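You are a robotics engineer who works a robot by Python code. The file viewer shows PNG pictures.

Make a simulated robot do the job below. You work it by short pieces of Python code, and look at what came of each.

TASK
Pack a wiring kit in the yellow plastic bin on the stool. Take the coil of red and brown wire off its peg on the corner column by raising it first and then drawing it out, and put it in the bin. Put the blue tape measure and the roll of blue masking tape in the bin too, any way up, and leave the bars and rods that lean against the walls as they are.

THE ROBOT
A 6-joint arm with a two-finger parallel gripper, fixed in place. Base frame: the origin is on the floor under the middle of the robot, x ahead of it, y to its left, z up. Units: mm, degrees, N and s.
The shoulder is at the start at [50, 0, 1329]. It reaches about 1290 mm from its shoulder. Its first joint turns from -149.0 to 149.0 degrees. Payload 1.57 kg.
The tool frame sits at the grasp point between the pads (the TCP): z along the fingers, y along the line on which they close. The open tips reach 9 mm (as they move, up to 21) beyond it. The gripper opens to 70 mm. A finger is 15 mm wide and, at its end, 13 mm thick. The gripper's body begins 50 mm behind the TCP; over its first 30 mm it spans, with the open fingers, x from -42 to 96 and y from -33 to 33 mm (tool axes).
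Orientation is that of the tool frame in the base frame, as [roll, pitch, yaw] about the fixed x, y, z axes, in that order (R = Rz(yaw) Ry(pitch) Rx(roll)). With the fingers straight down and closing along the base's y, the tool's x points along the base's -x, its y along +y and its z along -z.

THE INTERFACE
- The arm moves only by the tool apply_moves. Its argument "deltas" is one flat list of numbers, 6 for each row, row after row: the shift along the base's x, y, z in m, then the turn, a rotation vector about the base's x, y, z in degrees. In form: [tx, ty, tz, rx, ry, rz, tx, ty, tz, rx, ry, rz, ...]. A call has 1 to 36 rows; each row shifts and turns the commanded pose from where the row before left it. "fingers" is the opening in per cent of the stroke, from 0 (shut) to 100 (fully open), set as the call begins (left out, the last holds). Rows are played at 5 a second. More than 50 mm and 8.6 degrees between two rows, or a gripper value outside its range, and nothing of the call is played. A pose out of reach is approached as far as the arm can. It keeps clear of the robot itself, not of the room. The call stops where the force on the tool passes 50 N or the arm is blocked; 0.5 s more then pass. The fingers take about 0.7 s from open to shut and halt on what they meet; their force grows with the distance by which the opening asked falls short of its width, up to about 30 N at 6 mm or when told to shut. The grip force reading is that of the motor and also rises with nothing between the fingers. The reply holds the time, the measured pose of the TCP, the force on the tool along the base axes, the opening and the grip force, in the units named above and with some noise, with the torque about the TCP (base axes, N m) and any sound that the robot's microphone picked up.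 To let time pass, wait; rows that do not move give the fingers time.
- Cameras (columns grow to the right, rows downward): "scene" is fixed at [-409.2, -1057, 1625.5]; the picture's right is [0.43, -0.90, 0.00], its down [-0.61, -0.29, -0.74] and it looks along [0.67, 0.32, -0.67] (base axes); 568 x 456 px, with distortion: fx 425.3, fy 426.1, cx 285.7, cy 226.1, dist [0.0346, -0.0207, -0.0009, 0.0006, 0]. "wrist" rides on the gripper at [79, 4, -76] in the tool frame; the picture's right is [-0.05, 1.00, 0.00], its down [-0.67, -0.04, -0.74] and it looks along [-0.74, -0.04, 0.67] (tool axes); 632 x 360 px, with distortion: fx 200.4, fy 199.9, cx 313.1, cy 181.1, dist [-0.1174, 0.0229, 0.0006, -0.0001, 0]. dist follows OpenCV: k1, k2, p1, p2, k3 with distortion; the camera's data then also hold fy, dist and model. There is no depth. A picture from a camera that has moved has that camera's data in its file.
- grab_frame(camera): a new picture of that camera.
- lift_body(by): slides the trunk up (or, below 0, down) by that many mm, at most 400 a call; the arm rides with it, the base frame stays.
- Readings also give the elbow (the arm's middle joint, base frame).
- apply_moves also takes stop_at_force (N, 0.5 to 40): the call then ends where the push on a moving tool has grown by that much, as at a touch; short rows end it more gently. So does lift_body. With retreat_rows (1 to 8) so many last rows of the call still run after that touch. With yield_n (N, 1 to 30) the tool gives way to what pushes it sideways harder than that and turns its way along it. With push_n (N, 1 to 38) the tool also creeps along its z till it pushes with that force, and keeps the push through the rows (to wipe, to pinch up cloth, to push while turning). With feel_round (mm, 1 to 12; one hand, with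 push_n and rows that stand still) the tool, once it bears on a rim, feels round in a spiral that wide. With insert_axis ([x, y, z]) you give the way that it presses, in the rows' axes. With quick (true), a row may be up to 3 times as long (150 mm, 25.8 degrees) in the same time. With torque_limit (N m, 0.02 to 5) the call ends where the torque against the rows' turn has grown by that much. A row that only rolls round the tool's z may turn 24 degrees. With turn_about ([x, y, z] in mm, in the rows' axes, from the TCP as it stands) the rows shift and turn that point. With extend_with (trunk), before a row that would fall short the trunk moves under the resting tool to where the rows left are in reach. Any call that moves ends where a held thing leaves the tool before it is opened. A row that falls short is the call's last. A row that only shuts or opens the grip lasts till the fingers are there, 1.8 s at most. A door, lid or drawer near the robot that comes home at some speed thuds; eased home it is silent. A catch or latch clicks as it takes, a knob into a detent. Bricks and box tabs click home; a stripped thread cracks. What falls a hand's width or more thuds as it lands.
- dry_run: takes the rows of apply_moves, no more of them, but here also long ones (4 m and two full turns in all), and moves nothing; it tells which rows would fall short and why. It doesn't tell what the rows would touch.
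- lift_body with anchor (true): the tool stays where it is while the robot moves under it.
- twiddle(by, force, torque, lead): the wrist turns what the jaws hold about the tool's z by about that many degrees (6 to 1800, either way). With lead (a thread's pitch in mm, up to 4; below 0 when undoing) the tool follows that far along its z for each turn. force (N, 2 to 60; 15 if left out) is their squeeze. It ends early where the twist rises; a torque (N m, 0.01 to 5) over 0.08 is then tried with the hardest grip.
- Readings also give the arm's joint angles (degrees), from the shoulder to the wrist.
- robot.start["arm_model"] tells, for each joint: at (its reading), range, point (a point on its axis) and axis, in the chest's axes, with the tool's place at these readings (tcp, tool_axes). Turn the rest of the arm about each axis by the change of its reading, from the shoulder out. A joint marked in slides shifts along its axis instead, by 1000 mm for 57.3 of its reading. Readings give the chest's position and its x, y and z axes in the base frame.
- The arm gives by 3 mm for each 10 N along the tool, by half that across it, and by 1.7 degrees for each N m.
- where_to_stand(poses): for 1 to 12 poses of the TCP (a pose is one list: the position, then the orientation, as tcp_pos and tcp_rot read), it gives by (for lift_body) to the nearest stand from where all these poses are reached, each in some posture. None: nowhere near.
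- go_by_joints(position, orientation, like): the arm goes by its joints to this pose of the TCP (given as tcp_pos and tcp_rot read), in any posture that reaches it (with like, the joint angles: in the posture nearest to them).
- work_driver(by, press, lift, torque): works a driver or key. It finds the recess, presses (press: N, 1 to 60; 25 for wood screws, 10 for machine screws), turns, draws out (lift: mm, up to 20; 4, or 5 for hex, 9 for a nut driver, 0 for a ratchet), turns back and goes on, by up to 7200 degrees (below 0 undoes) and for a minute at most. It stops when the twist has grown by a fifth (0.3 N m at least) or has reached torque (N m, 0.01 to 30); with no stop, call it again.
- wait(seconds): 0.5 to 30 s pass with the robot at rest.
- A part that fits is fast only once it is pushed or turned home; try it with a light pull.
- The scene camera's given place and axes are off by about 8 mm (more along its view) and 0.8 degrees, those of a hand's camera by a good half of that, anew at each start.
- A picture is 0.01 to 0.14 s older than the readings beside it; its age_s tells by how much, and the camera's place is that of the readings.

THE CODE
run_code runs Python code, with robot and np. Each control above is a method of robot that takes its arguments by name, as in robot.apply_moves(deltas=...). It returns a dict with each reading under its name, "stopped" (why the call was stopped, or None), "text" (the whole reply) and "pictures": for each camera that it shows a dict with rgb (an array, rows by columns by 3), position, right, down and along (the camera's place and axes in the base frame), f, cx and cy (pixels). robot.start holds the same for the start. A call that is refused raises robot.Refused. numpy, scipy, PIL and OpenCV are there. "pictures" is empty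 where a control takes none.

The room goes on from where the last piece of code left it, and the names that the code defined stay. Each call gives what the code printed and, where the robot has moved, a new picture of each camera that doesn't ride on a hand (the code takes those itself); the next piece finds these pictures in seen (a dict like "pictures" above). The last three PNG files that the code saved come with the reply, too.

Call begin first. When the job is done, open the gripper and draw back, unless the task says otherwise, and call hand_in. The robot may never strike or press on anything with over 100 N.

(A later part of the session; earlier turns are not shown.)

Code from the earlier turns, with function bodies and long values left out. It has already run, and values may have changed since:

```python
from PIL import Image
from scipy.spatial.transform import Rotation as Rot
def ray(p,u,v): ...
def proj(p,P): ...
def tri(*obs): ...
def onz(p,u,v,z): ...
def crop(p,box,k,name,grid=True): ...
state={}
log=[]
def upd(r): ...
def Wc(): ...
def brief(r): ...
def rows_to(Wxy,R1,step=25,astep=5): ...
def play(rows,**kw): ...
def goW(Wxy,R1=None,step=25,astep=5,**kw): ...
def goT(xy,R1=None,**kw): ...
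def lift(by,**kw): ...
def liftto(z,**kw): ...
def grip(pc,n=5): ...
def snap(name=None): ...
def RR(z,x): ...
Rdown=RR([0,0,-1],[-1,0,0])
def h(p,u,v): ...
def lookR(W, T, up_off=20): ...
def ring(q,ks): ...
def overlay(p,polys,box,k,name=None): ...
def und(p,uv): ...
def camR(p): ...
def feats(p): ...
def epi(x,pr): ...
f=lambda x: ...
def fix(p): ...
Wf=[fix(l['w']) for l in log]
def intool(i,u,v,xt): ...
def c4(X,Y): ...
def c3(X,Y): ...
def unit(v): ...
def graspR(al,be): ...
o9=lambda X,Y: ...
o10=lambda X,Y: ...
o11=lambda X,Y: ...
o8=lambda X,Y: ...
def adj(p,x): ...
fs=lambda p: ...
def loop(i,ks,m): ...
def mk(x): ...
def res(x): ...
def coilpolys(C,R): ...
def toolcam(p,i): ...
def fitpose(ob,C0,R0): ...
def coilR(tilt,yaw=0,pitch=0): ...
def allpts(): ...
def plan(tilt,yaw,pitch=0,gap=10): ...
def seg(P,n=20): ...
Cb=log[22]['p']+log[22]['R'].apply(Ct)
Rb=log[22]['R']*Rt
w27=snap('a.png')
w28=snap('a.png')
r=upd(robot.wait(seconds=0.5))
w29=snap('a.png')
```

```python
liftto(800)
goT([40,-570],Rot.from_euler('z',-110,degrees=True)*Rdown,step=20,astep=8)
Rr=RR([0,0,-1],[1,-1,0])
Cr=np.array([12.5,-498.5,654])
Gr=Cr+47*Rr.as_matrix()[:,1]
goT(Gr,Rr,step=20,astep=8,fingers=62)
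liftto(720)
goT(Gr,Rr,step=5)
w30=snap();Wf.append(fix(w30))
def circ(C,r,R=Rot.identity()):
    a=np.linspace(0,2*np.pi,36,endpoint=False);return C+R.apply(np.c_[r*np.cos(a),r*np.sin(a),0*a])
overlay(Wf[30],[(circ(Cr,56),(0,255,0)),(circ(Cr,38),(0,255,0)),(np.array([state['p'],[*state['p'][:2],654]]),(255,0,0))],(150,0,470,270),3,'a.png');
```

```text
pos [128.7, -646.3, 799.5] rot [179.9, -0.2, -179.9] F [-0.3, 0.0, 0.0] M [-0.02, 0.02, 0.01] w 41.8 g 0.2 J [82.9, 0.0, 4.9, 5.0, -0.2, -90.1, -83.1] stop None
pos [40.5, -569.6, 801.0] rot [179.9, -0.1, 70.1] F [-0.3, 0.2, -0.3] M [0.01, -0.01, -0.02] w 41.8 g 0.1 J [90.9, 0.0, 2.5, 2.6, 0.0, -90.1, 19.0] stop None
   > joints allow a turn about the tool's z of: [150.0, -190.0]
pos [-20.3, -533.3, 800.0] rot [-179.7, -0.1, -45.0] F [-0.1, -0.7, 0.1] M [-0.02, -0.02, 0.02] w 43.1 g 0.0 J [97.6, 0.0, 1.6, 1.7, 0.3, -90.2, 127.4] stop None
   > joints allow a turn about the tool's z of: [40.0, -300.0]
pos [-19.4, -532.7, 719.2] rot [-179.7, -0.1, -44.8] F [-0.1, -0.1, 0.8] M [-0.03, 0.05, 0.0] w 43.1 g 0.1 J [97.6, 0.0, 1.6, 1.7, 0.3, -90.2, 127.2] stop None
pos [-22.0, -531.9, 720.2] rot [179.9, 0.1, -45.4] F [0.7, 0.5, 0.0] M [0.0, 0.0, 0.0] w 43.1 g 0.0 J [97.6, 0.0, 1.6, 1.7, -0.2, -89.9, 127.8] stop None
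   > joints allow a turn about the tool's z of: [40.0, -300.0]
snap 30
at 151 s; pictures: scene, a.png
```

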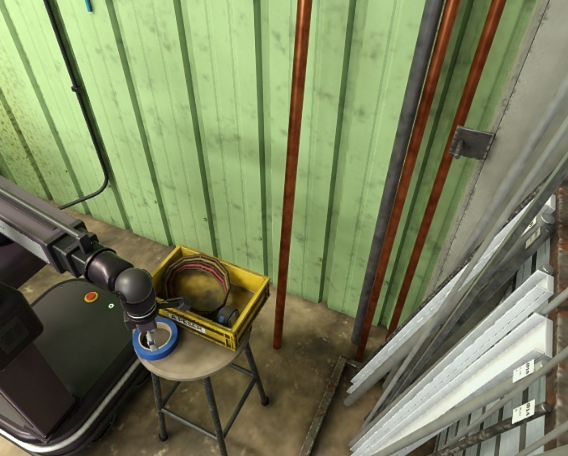

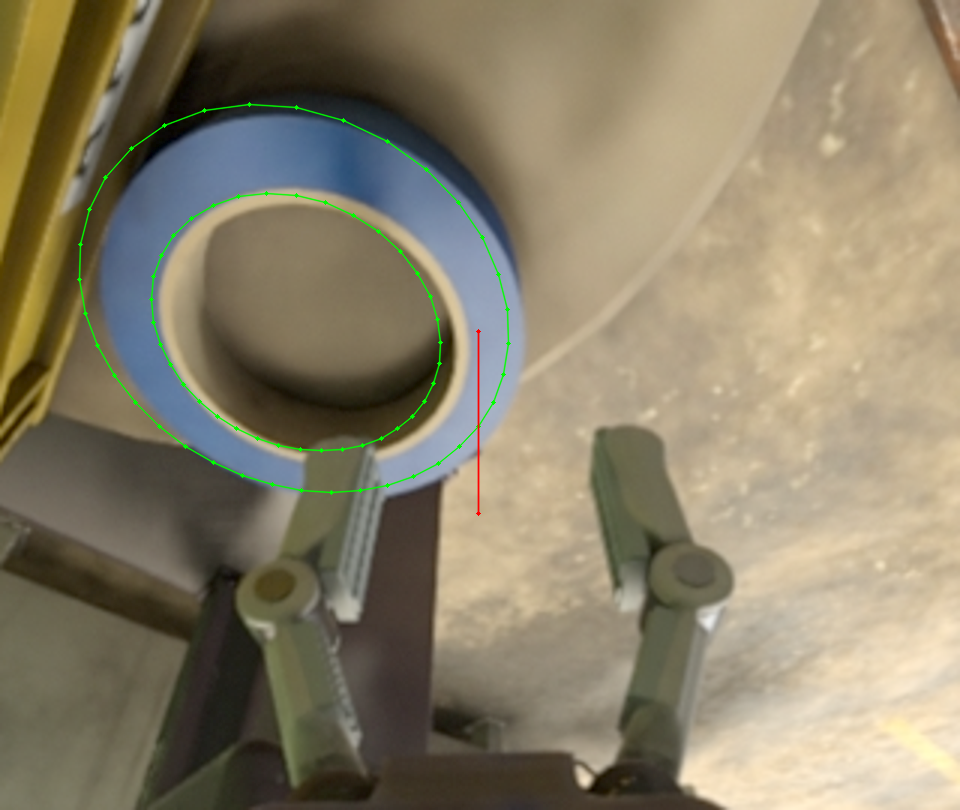

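```python
def fitc(P):
    P=np.array(P)[:,:2];A=np.c_[2*P,np.ones(len(P))];x=np.linalg.lstsq(A,(P**2).sum(1),rcond=None)[0];return x[:2].round(1),np.sqrt(x[2]+x[:2]@x[:2]).round(1)
o30=lambda X,Y:(Wf[30],150+X/3-.5,Y/3-.5)
for z in (650,654,658):
    print(z,'w30 outer',fitc([onz(*o30(X,Y),z) for X,Y in [(100,275),(275,113),(524,345),(440,478),(180,440),(420,162)]]),'core',fitc([onz(*o30(X,Y),z) for X,Y in [(159,300),(290,188),(468,345),(260,448),(400,220)]]),
      'w26 core',fitc([onz(*h(Wf[26],u,v),z) for u,v in [(717,172),(865,143),(803,89),(780,233)]]))
Cr=np.array([*fitc([onz(*o30(X,Y),654) for X,Y in [(159,300),(290,188),(468,345),(260,448),(400,220)]])[0],654])
Gr=Cr+46.5*Rr.as_matrix()[:,1];print(Gr)
goT(Gr,Rr,step=5)
liftto(656,stop_at_force=2.5)
w31=snap('a.png');Wf.append(fix(w31))
```

```text
650 w30 outer (array([   7. , -496.4]), np.float64(58.0)) core (array([   7., -497.]), np.float64(42.6)) w26 core (array([  15.2, -495.7]), np.float64(42.1))
654 w30 outer (array([   7.6, -498.9]), np.float64(56.4)) core (array([   7.6, -499.7]), np.float64(41.5)) w26 core (array([  13.3, -497.3]), np.float64(41.3))
658 w30 outer (array([   8.2, -501.6]), np.float64(54.9)) core (array([   8.3, -502.2]), np.float64(40.3)) w26 core (array([  11.5, -498.7]), np.float64(40.6))
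[ -25.28046533 -532.58046533  654.        ]
pos [-25.2, -533.1, 720.0] rot [179.9, 0.0, -44.8] F [0.4, 0.0, -0.6] M [0.01, -0.02, -0.01] w 43.1 g 0.0 J [98.0, 0.0, 1.6, 1.7, -0.1, -89.9, 126.9] stop None
   > joints allow a turn about the tool's z of: [40.0, -290.0]
pos [-26.2, -532.1, 655.9] rot [179.8, 0.0, -44.8] F [0.1, -0.4, 0.7] M [-0.03, 0.01, -0.03] w 43.1 g 0.0 J [98.0, 0.0, 1.6, 1.7, -0.1, -89.9, 126.8] stop None
snap 31
at 156 s; pictures: scene, a.png
```

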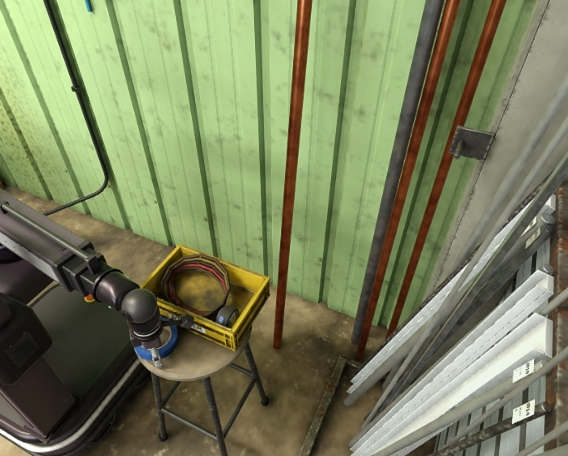

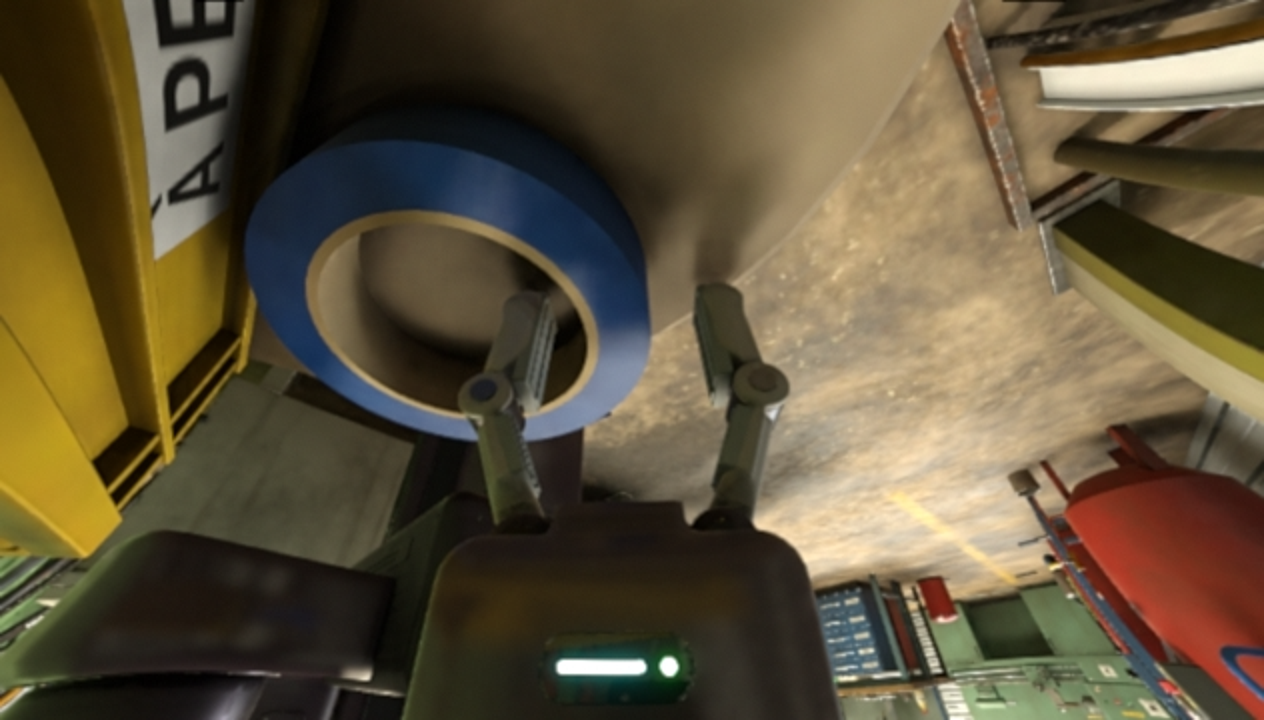

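```python
grip(38,3)
grip(0,5)
lift(25,stop_at_force=8)
r=upd(robot.wait(seconds=0.5));brief(r)
liftto(790)
w32=snap();Wf.append(fix(w32))
Crt=np.array([0,-47,2.])
overlay(Wf[32],[(circ(state['p']+state['R'].apply(Crt),56,state['R']),(0,255,0)),(circ(state['p']+state['R'].apply(Crt),41.5,state['R']),(0,255,0))],(100,20,420,270),3,'a.png');
```

```text
pos [-26.4, -532.1, 656.0] rot [179.9, 0.0, -44.8] F [-0.5, 0.0, -0.3] M [0.02, 0.04, 0.03] w 27.2 g 0.1 J [98.0, 0.0, 1.6, 1.7, -0.1, -89.9, 126.8] stop None
   > mean force: [-0.06, -0.14, 0.07]
   > joints allow a turn about the tool's z of: [40.0, -290.0]
pos [-25.7, -532.4, 656.0] rot [179.8, 0.0, -44.8] F [0.9, -0.8, 1.4] M [-0.04, 0.01, 0.01] w 16.0 g 29.7 J [97.9, 0.0, 1.6, 1.7, -0.1, -89.9, 126.9] stop None
   > mean force: [0.3, -0.07, 1.14]
   > joints allow a turn about the tool's z of: [40.0, -290.0]
pos [-25.4, -533.5, 680.9] rot [179.9, 0.0, -44.8] F [-1.2, 1.0, 0.3] M [0.0, 0.04, -0.01] w 0.1 g 16.4 J [98.0, 0.0, 1.6, 1.7, -0.1, -89.9, 126.8] stop None
pos [-25.4, -533.5, 680.9] rot [179.9, 0.0, -44.8] F [-0.7, 0.0, 0.3] M [0.03, 0.01, -0.04] w 0.1 g 24.0 J [98.0, 0.0, 1.6, 1.7, -0.1, -89.9, 126.8] stop None
   > mean force: [0.12, -0.02, -0.15]
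pos [-25.6, -533.5, 681.2] rot [179.9, 0.0, -44.8] F [0.2, -0.2, 0.3] M [0.01, -0.04, 0.01] w 0.1 g 24.0 J [98.0, 0.0, 1.6, 1.7, -0.1, -89.9, 126.8] stop the held thing left the tool; the commanded pose is now the measured one
   > stopped: the held thing left the tool; the commanded pose is now the measured one
snap 32
at 162 s; pictures: scene, a.png
```

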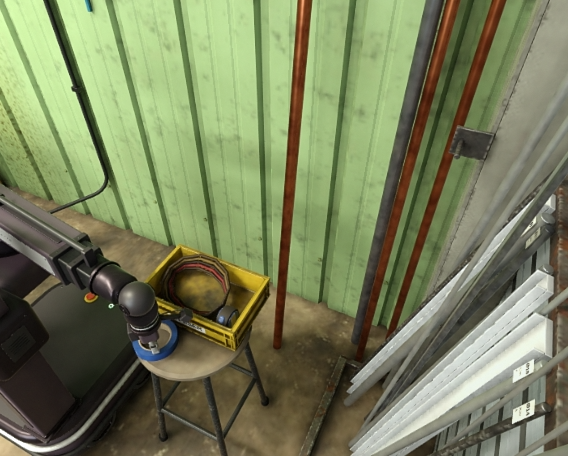

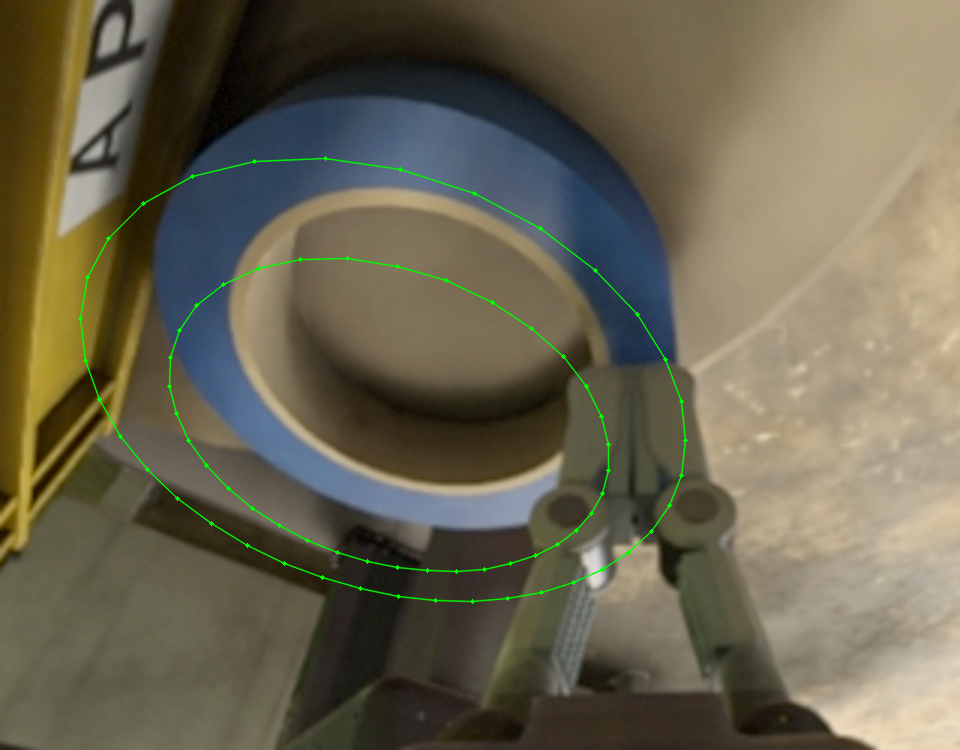

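```python
o32=lambda X,Y:(Wf[32],100+X/3-.5,20+Y/3-.5)
for z in (642,646,650,654,658):
    print(z,'w30',fitc([onz(*o30(X,Y),z) for X,Y in [(159,300),(290,188),(468,345),(260,448),(400,220)]]),
     'w31',fitc([onz(*h(Wf[31],u,v),z) for u,v in [(306,285),(415,210),(599,350),(420,410),(520,245)]]),
     'w32',fitc([onz(*o32(X,Y),z) for X,Y in [(229,310),(385,187),(600,330),(460,496),(300,440),(520,232)]]))
print([intool(32,100+X/3-.5,20+Y/3-.5,7.5) for X,Y in [(605,366),(660,366),(566,510),(694,503)]])
overlay(Wf[32],[(circ(np.array([7.6,-499.7,654]),56),(0,255,0)),(circ(np.array([7.6,-499.7,654]),41.5),(0,255,0)),(circ(np.array([7.6,-499.7,630]),56),(255,0,0)),(circ(np.array([7.6,-499.7,630]),38),(255,0,0))],(100,20,420,270),3,'a.png');
crop(log[32]['s'],(120,290,220,390),8,'b.png');crop(log[31]['s'],(120,290,220,390),8,'c.png')
```

```text
642 w30 (array([   5.7, -491.9]), np.float64(45.0)) w31 (array([   6.3, -485.1]), np.float64(47.6)) w32 (array([   5.2, -488.7]), np.float64(46.7))
646 w30 (array([   6.3, -494.5]), np.float64(43.8)) w31 (array([   7.2, -489.8]), np.float64(45.5)) w32 (array([   6. , -492.3]), np.float64(45.1))
650 w30 (array([   7., -497.]), np.float64(42.6)) w31 (array([   8.3, -494.5]), np.float64(43.5)) w32 (array([   6.8, -495.8]), np.float64(43.5))
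654 w30 (array([   7.6, -499.7]), np.float64(41.5)) w31 (array([   9.2, -499.2]), np.float64(41.4)) w32 (array([   7.6, -499.4]), np.float64(41.9))
658 w30 (array([   8.3, -502.2]), np.float64(40.3)) w31 (array([  10.3, -503.9]), np.float64(39.3)) w32 (array([   8.4, -502.9]), np.float64(40.3))
[array([ 7.5, -5.9, 16.1]), array([ 7.5,  4.8, 15.3]), array([  7.5, -11. , -19.5]), array([  7.5,   8.9, -19.1])]
at 162 s; pictures: a.png, b.png, c.png
```

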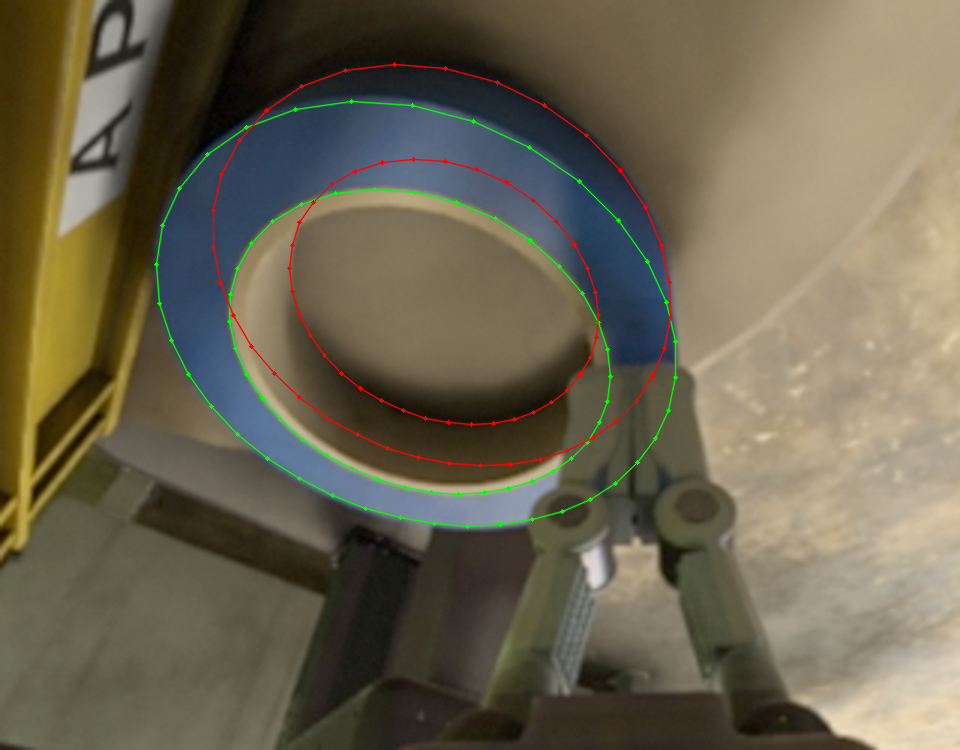

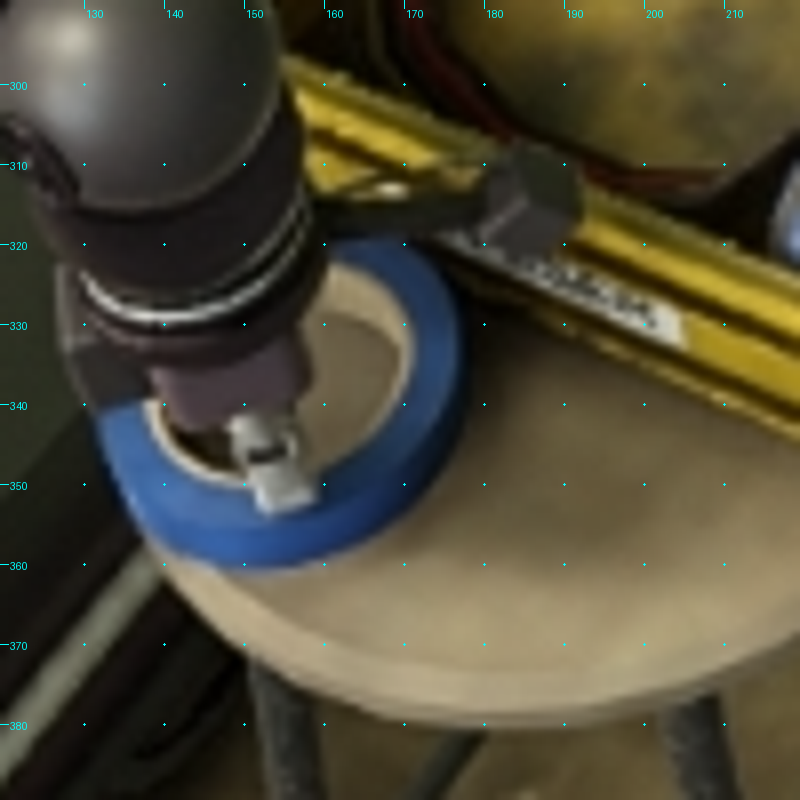

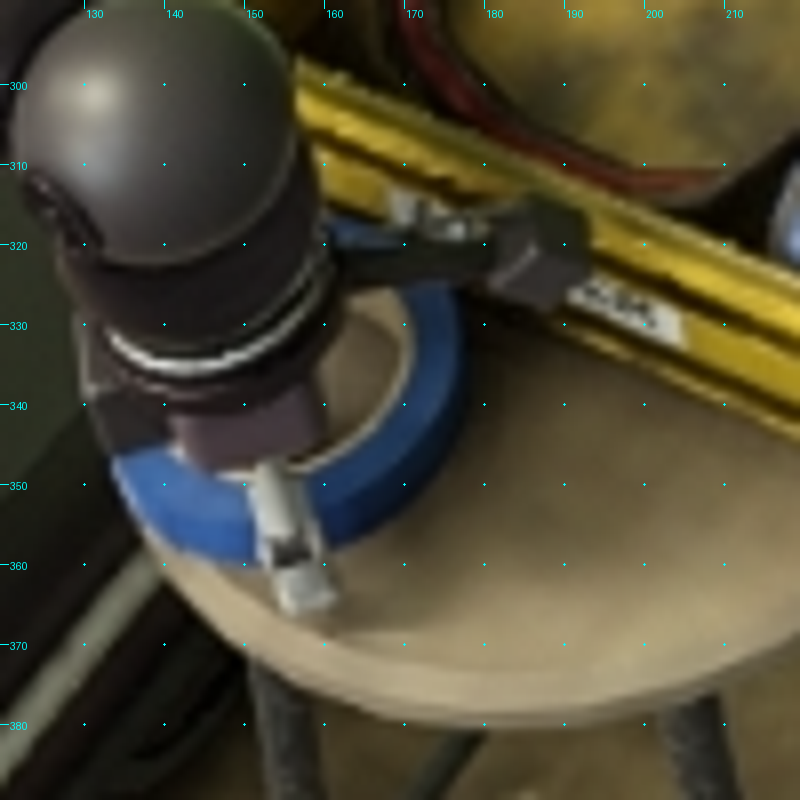

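```python
grip(55,5)
goT([-25.5,-532.5],Rr,step=5)
liftto(640,stop_at_force=2.5)
r=upd(robot.wait(seconds=0.5));brief(r)
w33=snap('a.png');Wf.append(fix(w33))
```

```text
pos [-25.8, -533.5, 681.2] rot [179.9, 0.0, -44.8] F [-1.2, 0.6, -0.1] M [-0.02, -0.05, -0.01] w 38.7 g 0.1 J [98.0, 0.0, 1.6, 1.7, -0.1, -89.9, 126.8] stop None
   > mean force: [0.21, 0.09, -0.06]
   > joints allow a turn about the tool's z of: [40.0, -300.0]
pos [-25.1, -533.1, 681.3] rot [179.9, 0.0, -44.8] F [0.0, 0.1, -0.5] M [0.01, -0.01, -0.01] w 38.7 g 0.0 J [98.0, 0.0, 1.6, 1.7, -0.1, -89.9, 126.9] stop None
   > joints allow a turn about the tool's z of: [40.0, -300.0]
pos [-25.7, -531.3, 645.8] rot [179.9, 0.0, -44.8] F [0.9, 0.8, 13.5] M [-0.05, 0.02, 0.01] w 39.7 g 2.2 J [98.0, 0.0, 1.6, 1.7, -0.1, -89.9, 126.8] stop the force on the tool changed by as much as was asked; the commanded pose is now the measured one
   > stopped: the force on the tool changed by as much as was asked; the commanded pose is now the measured one
pos [-25.6, -531.2, 646.1] rot [179.9, -0.1, -44.8] F [0.6, -1.1, 18.5] M [0.08, -0.1, 0.02] w 38.1 g 7.6 J [98.1, 0.0, 1.6, 1.7, 0.0, -89.9, 126.8] stop None
   > mean force: [0.22, -0.87, 15.26]
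snap 33
at 168 s; pictures: scene, a.png
```

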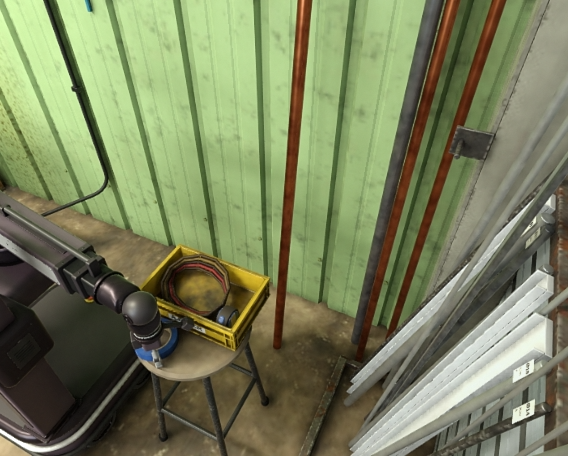

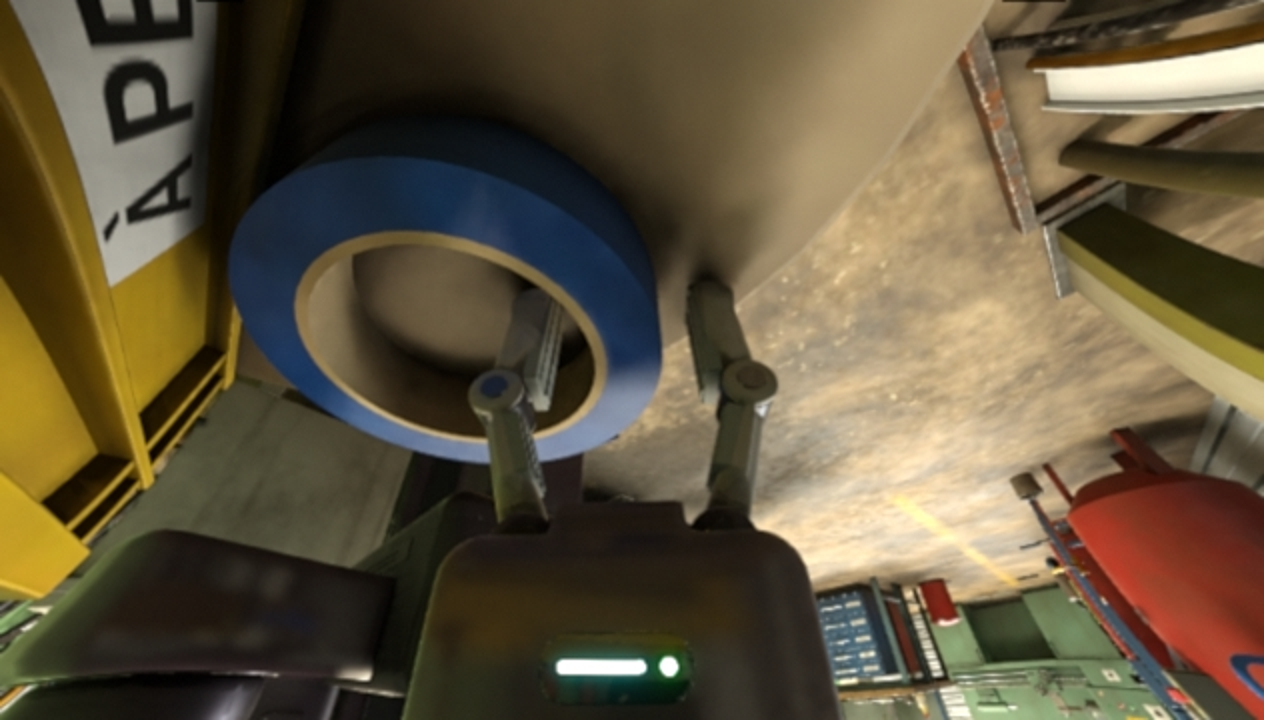

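```python
lift(5)
r=upd(robot.wait(seconds=0.5));brief(r)
grip(36,3)
grip(0,6)
w34=snap();Wf.append(fix(w34))
lift(7,stop_at_force=8)
r=upd(robot.wait(seconds=1));brief(r)
w35=snap();Wf.append(fix(w35))
Image.fromarray(np.hstack([overlay(w34,[],(100,30,380,260),3),overlay(w35,[],(100,30,380,260),3)])).save('a.png')
```

```text
pos [-24.4, -531.1, 650.2] rot [-180.0, -0.1, -44.8] F [-0.4, 0.1, 0.0] M [-0.01, 0.01, 0.02] w 38.4 g 0.0 J [98.1, 0.0, 1.6, 1.7, 0.1, -90.0, 126.7] stop the held thing left the tool; the commanded pose is now the measured one
   > stopped: the held thing left the tool; the commanded pose is now the measured one
pos [-24.5, -531.1, 650.3] rot [-180.0, -0.1, -44.8] F [0.1, 0.0, -0.2] M [-0.01, 0.01, 0.01] w 38.4 g 0.1 J [98.1, 0.0, 1.6, 1.7, 0.1, -90.0, 126.7] stop None
   > mean force: [0.3, -0.19, 0.41]
pos [-24.6, -531.1, 650.3] rot [-180.0, -0.1, -44.8] F [0.5, 0.8, -0.4] M [0.02, -0.02, 0.02] w 25.2 g 0.1 J [98.1, 0.0, 1.6, 1.7, 0.1, -90.0, 126.7] stop None
   > mean force: [0.42, 0.01, 0.05]
   > joints allow a turn about the tool's z of: [40.0, -290.0]
pos [-24.8, -531.1, 650.3] rot [-180.0, -0.1, -44.8] F [-0.9, -0.2, 1.3] M [-0.05, -0.1, 0.03] w 16.1 g 30.0 J [98.1, 0.0, 1.6, 1.7, 0.1, -89.9, 126.7] stop None
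   > mean force: [0.22, -0.37, 1.12]
   > joints allow a turn about the tool's z of: [40.0, -290.0]
snap 34
pos [-25.1, -531.8, 658.4] rot [179.9, -0.1, -44.8] F [-0.3, 0.2, -1.0] M [-0.06, 0.0, 0.02] w 16.1 g 30.3 J [98.1, 0.0, 1.6, 1.7, 0.0, -89.9, 126.8] stop None
pos [-25.1, -531.9, 658.3] rot [179.9, -0.1, -44.8] F [-1.2, 0.3, -1.6] M [-0.02, 0.04, 0.01] w 16.1 g 29.8 J [98.1, 0.0, 1.6, 1.7, 0.0, -89.9, 126.8] stop None
   > mean force: [-0.09, -0.13, -0.99]
snap 35
at 174 s; pictures: scene, a.png
```

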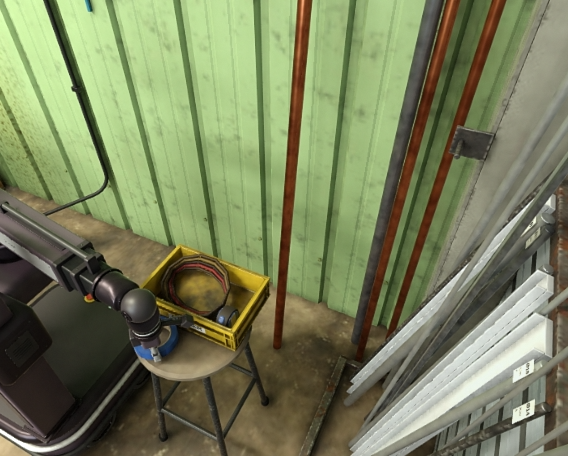

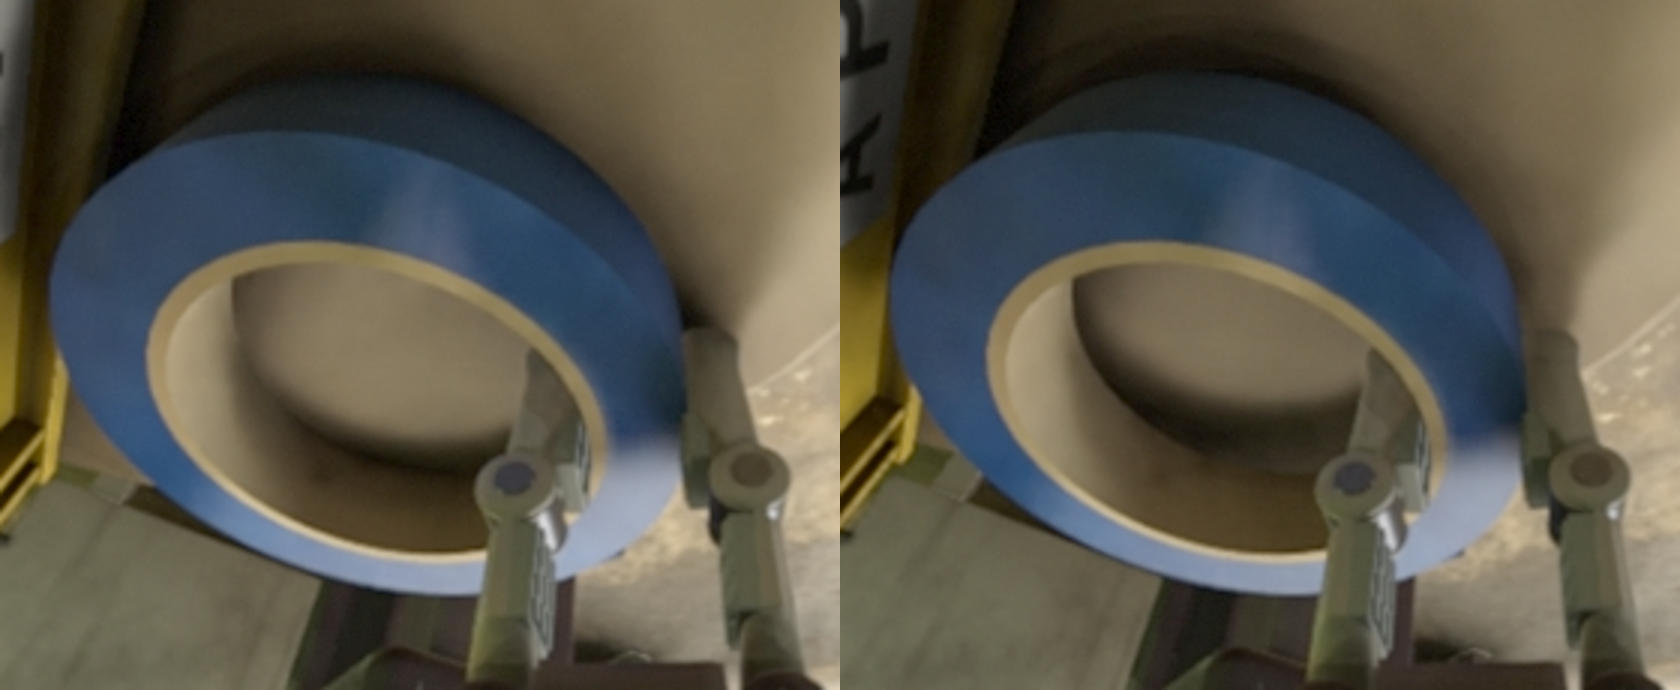

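```python
r=lift(20,stop_at_force=5)
if r['width']>12 and not r['stopped']:
    r=lift(75,stop_at_force=5)
r=upd(robot.wait(seconds=0.5));brief(r)
w36=snap();Wf.append(fix(w36))
Crt=np.array([0,-47,-3.7])
overlay(Wf[36],[(circ(state['p']+state['R'].apply(Crt),56,state['R']),(0,255,0)),(circ(state['p']+state['R'].apply(Crt),41.5,state['R']),(0,255,0))],(100,30,380,260),3,'a.png');
```

```text
pos [-26.6, -530.8, 677.4] rot [179.9, -0.1, -44.8] F [0.0, -0.1, -1.6] M [-0.03, 0.04, 0.01] w 16.1 g 30.5 J [98.1, 0.0, 1.6, 1.7, 0.0, -89.9, 126.7] stop None
pos [-26.1, -532.6, 752.8] rot [179.9, -0.1, -44.8] F [-0.4, 0.5, -0.6] M [0.0, 0.0, 0.03] w 16.1 g 30.4 J [98.1, 0.0, 1.6, 1.7, 0.0, -89.9, 126.8] stop None
pos [-26.1, -532.5, 752.7] rot [179.9, -0.1, -44.8] F [0.3, -0.5, -0.2] M [-0.03, 0.03, 0.01] w 16.1 g 30.2 J [98.1, 0.0, 1.6, 1.7, 0.0, -89.9, 126.8] stop None
   > mean force: [0.16, -0.36, -1.17]
snap 36
at 182 s; pictures: scene, a.png
```

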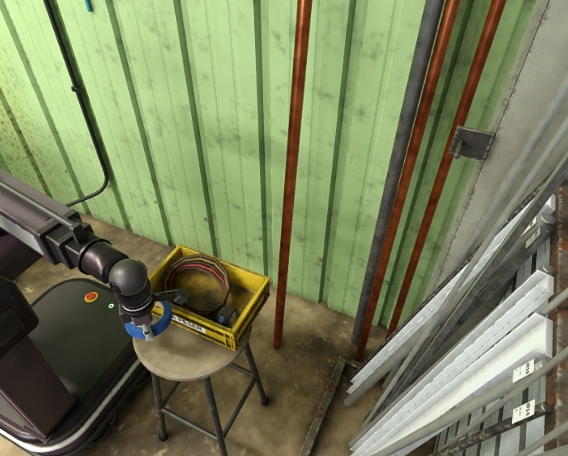

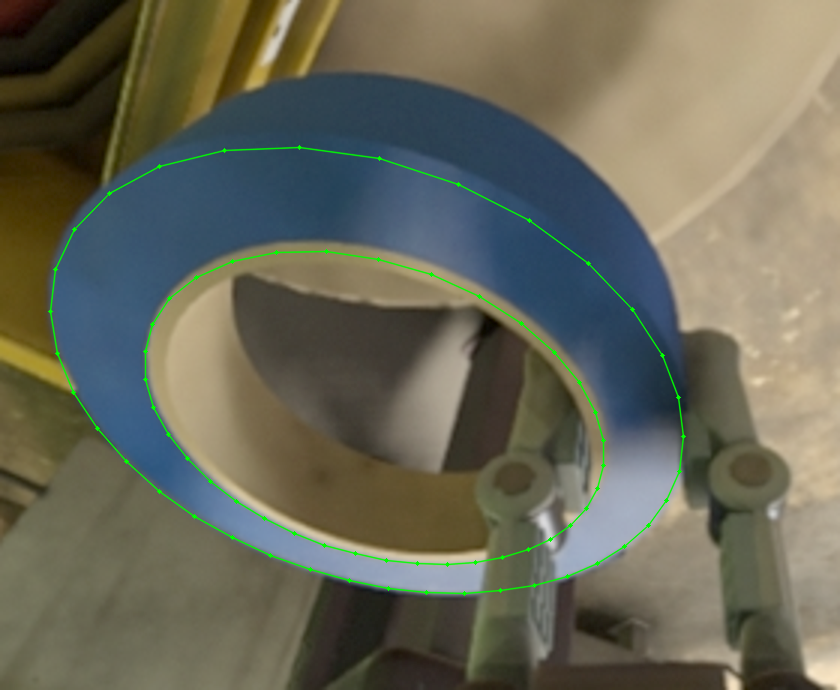

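```python
lift(30,stop_at_force=5)
nb=Rb.as_matrix()[:,0];print(nb,Cb)
Rp=RR(nb,[1,0,0])
Tp=Cb+8*nb-Rp.apply([2,-47,0])+[-1.5,0,0];print(Tp)
goT(Tp,Rp,step=12,astep=4)
liftto(725,stop_at_force=3)
goT(Tp,Rp,step=4,stop_at_force=3)
w37=snap('a.png');Wf.append(fix(w37))
crop(log[37]['s'],(130,220,280,360),6,'b.png')
```

```text
pos [-24.8, -531.2, 781.5] rot [-180.0, -0.1, -44.8] F [0.9, 0.3, -0.8] M [0.0, 0.06, 0.01] w 16.1 g 29.6 J [98.1, 0.0, 1.6, 1.7, 0.0, -89.9, 126.7] stop None
[ 0.29774037  0.00899969 -0.95460446] [ 173.41218404 -516.69416132  687.97559556]
[ 172.38481326 -563.61446149  679.30022503]
pos [172.0, -564.5, 792.0] rot [-179.5, -17.3, -0.3] F [0.1, 0.2, -1.1] M [-0.05, 0.03, 0.01] w 16.1 g 29.9 J [83.3, 0.0, 2.5, 2.6, 17.2, -88.5, 96.6] stop None
   > joints allow a turn about the tool's z of: [70.0, -260.0]
pos [172.0, -564.2, 722.2] rot [-179.5, -17.3, -0.4] F [0.3, -0.2, -0.8] M [-0.05, 0.02, 0.0] w 16.1 g 29.7 J [83.3, 0.0, 2.5, 2.6, 17.3, -88.4, 96.7] stop None
pos [171.8, -563.1, 724.3] rot [-179.5, -17.3, 0.1] F [-0.3, 0.4, -0.3] M [0.01, 0.01, -0.04] w 16.1 g 30.1 J [83.2, 0.0, 2.5, 2.6, 17.2, -88.5, 96.3] stop None
   > joints allow a turn about the tool's z of: [70.0, -260.0]
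snap 37
at 192 s; pictures: scene, a.png, b.png
```

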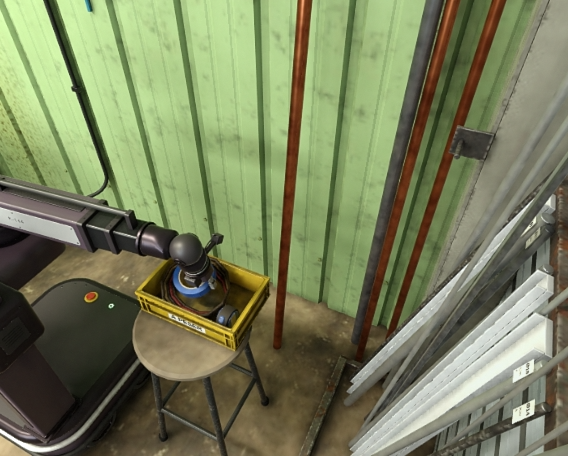

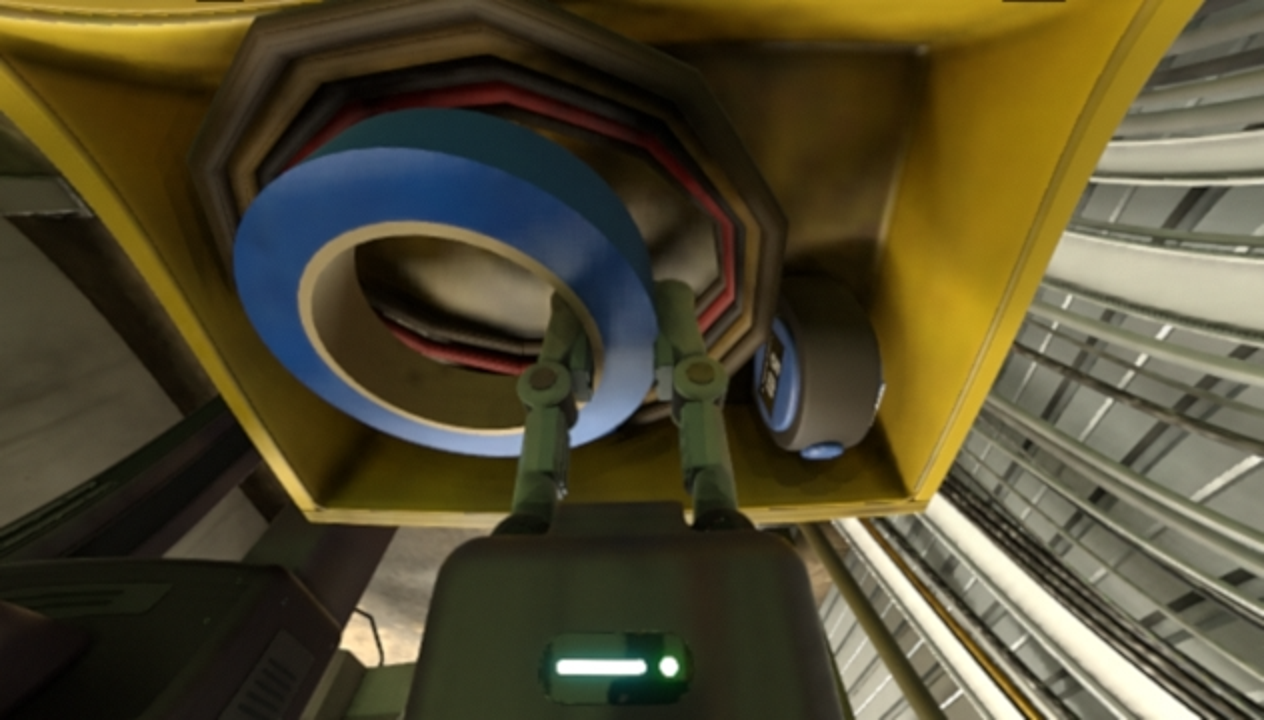

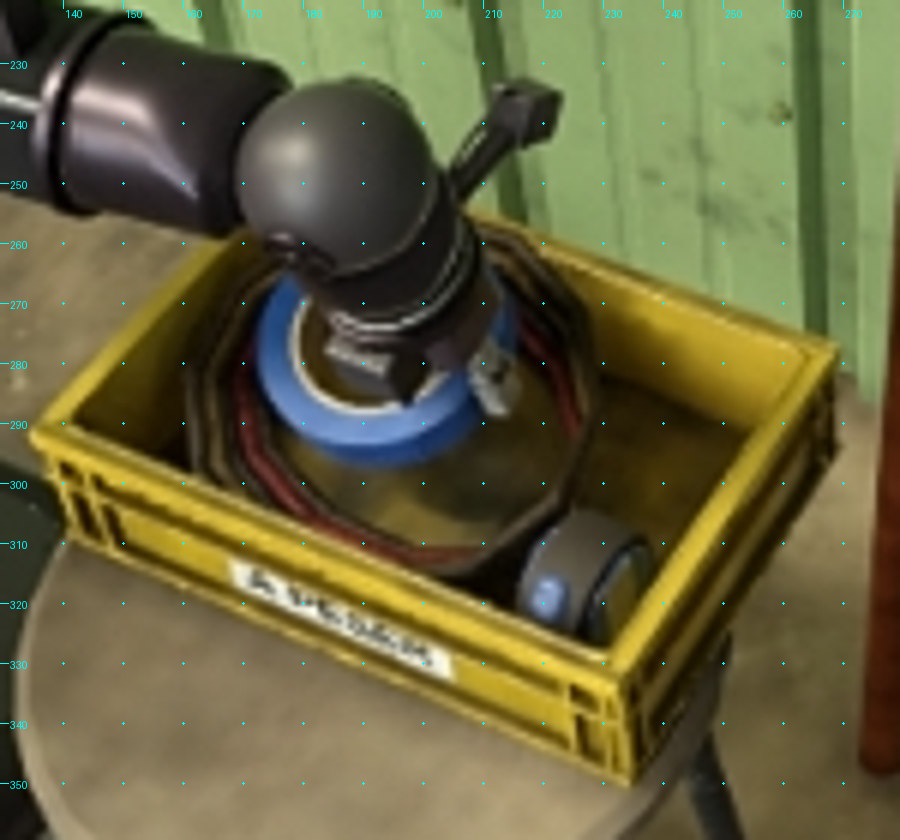

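```python
liftto(700,stop_at_force=2)
liftto(668,stop_at_force=2)
r=upd(robot.wait(seconds=0.7));brief(r)
w38=snap('a.png');Wf.append(fix(w38))
crop(log[38]['s'],(130,220,280,360),6,'b.png')
```

```text
pos [171.4, -563.8, 700.4] rot [-179.5, -17.3, 0.1] F [-0.3, -0.1, -0.2] M [-0.04, 0.01, 0.0] w 16.1 g 30.0 J [83.2, 0.0, 2.5, 2.6, 17.3, -88.5, 96.3] stop None
pos [171.1, -562.5, 680.5] rot [-179.6, -17.3, 0.2] F [-0.5, 0.5, -0.7] M [-0.02, -0.01, 0.01] w 16.1 g 30.3 J [83.3, 0.0, 2.5, 2.6, 17.2, -88.5, 96.3] stop the force on the tool changed by as much as was asked; the commanded pose is now the measured one
   > stopped: the force on the tool changed by as much as was asked; the commanded pose is now the measured one
pos [171.1, -562.6, 680.6] rot [-179.5, -17.3, 0.1] F [1.0, 0.4, -1.6] M [-0.06, 0.0, 0.0] w 16.1 g 30.5 J [83.3, 0.0, 2.5, 2.6, 17.3, -88.5, 96.3] stop None
   > mean force: [0.47, -0.1, -0.85]
snap 38
at 197 s; pictures: scene, a.png, b.png
```

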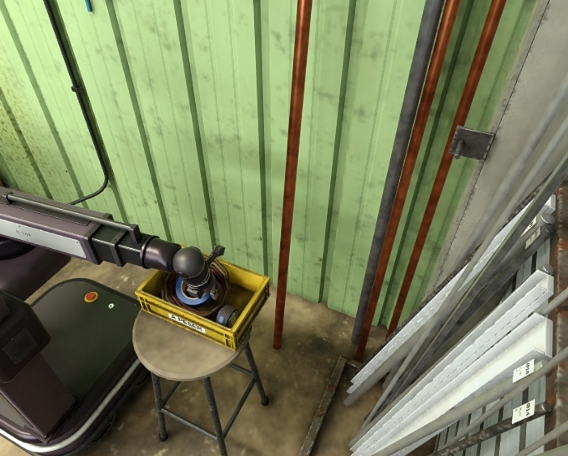

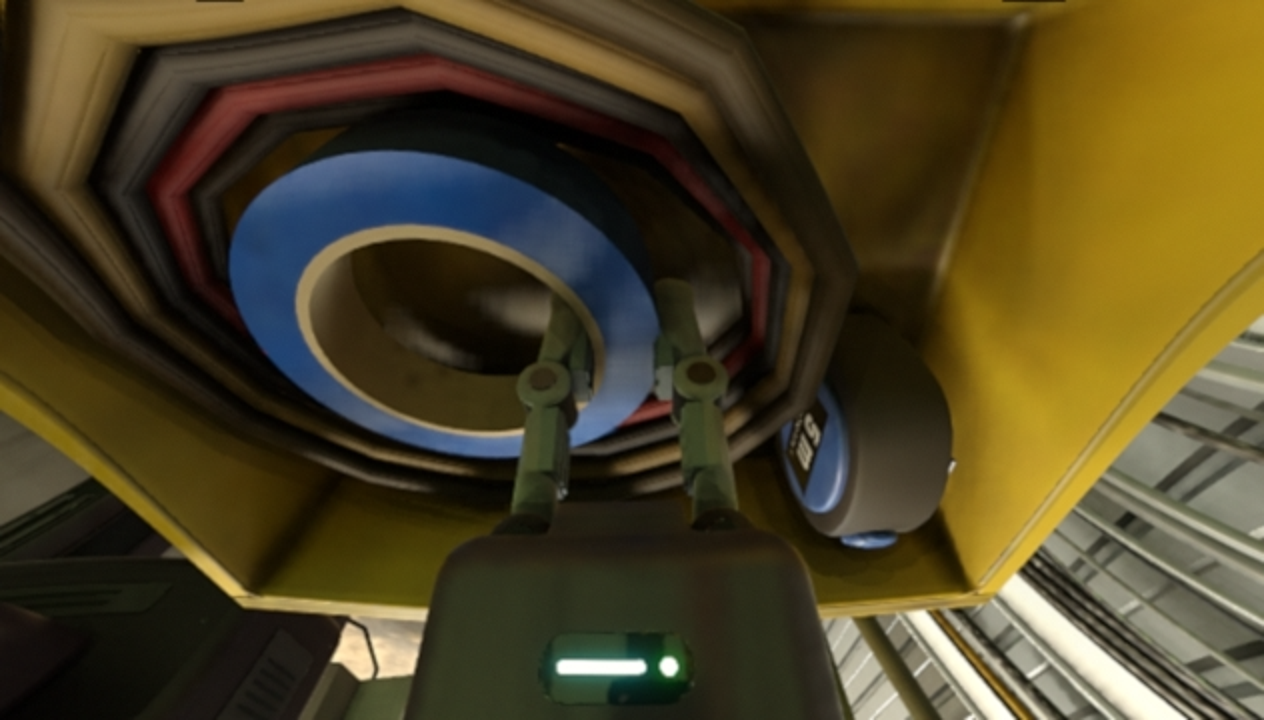

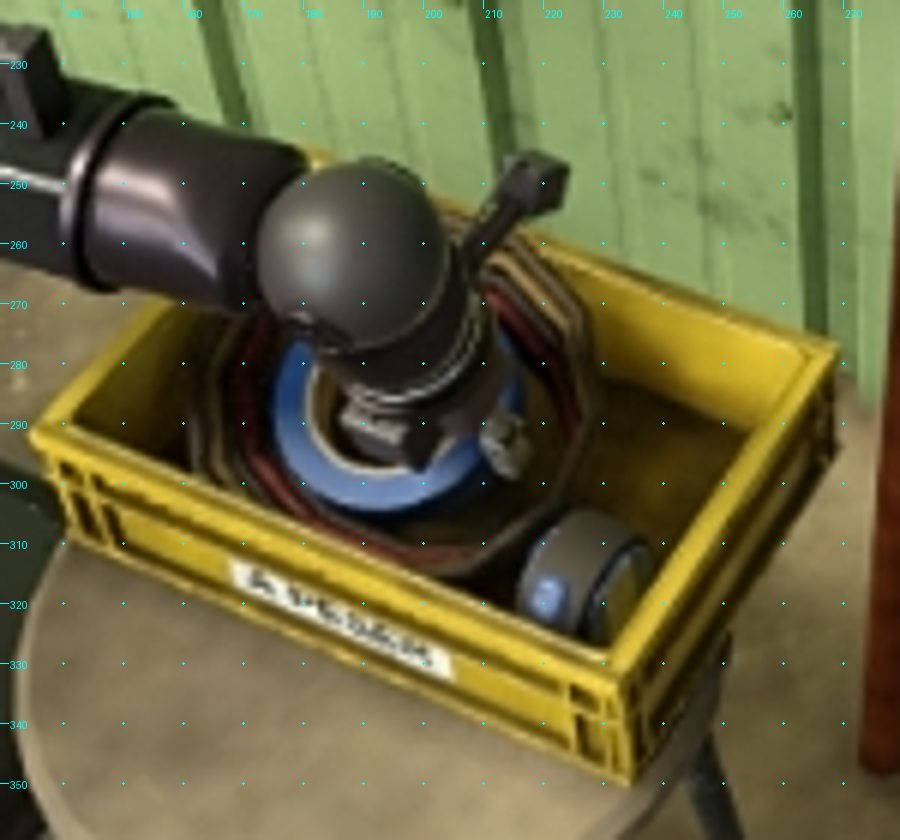

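```python
lift(-1)
grip(32,4)
grip(48,5)
r=lift(50,stop_at_force=2.5)
if not r['stopped']:
    lift(130)
    goT([150,-560],Rot.from_euler('z',-100,degrees=True)*Rdown,step=20,astep=8,fingers=100)
    goT([130,-560],Rot.from_euler('y',15,degrees=True)*Rdown,step=20,astep=8)
w39=snap('a.png');Wf.append(fix(w39))
crop(log[39]['s'],(120,220,280,390),6,'b.png')
```

```text
pos [172.3, -563.8, 679.2] rot [-179.5, -17.3, 0.2] F [0.4, -0.3, -0.9] M [-0.06, -0.03, 0.01] w 16.1 g 30.0 J [83.3, 0.0, 2.5, 2.6, 17.3, -88.5, 96.3] stop None
pos [172.2, -563.8, 679.3] rot [-179.5, -17.3, 0.2] F [-0.6, -0.3, -0.1] M [0.04, 0.02, -0.01] w 22.4 g 0.0 J [83.3, 0.0, 2.5, 2.6, 17.2, -88.5, 96.2] stop None
   > mean force: [-0.03, -0.02, -0.04]
   > joints allow a turn about the tool's z of: [70.0, -260.0]
pos [172.1, -563.8, 679.3] rot [-179.5, -17.3, 0.1] F [0.5, 0.2, -0.3] M [-0.01, 0.0, -0.04] w 33.1 g 0.1 J [83.3, 0.0, 2.5, 2.6, 17.2, -88.5, 96.2] stop None
   > mean force: [-0.09, 0.25, 0.0]
   > joints allow a turn about the tool's z of: [70.0, -260.0]
pos [172.6, -563.1, 728.6] rot [-179.5, -17.3, 0.1] F [0.3, 0.5, 0.8] M [0.0, 0.01, 0.0] w 33.1 g 0.0 J [83.3, 0.0, 2.5, 2.6, 17.3, -88.5, 96.3] stop None
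pos [172.1, -563.4, 858.5] rot [-179.5, -17.3, 0.2] F [0.0, -0.5, -0.4] M [-0.01, 0.02, 0.01] w 33.1 g 0.1 J [83.3, 0.0, 2.5, 2.6, 17.3, -88.5, 96.2] stop None
pos [150.1, -560.0, 849.4] rot [179.8, -0.2, 80.1] F [0.0, 0.9, -0.4] M [0.02, -0.02, -0.03] w 69.7 g 0.0 J [80.0, 0.0, 2.5, 2.6, 0.2, -90.1, 19.8] stop None
   > joints allow a turn about the tool's z of: [150.0, -190.0]
pos [129.9, -560.9, 855.2] rot [-179.7, -15.0, 179.9] F [0.3, -0.3, -0.1] M [0.02, 0.01, 0.0] w 69.7 g 0.1 J [77.1, 0.0, 2.7, 2.7, -14.6, -93.0, -77.6] stop None
   > joints allow a turn about the tool's z of: [250.0, -90.0]
snap 39
at 211 s; pictures: scene, a.png, b.png
```

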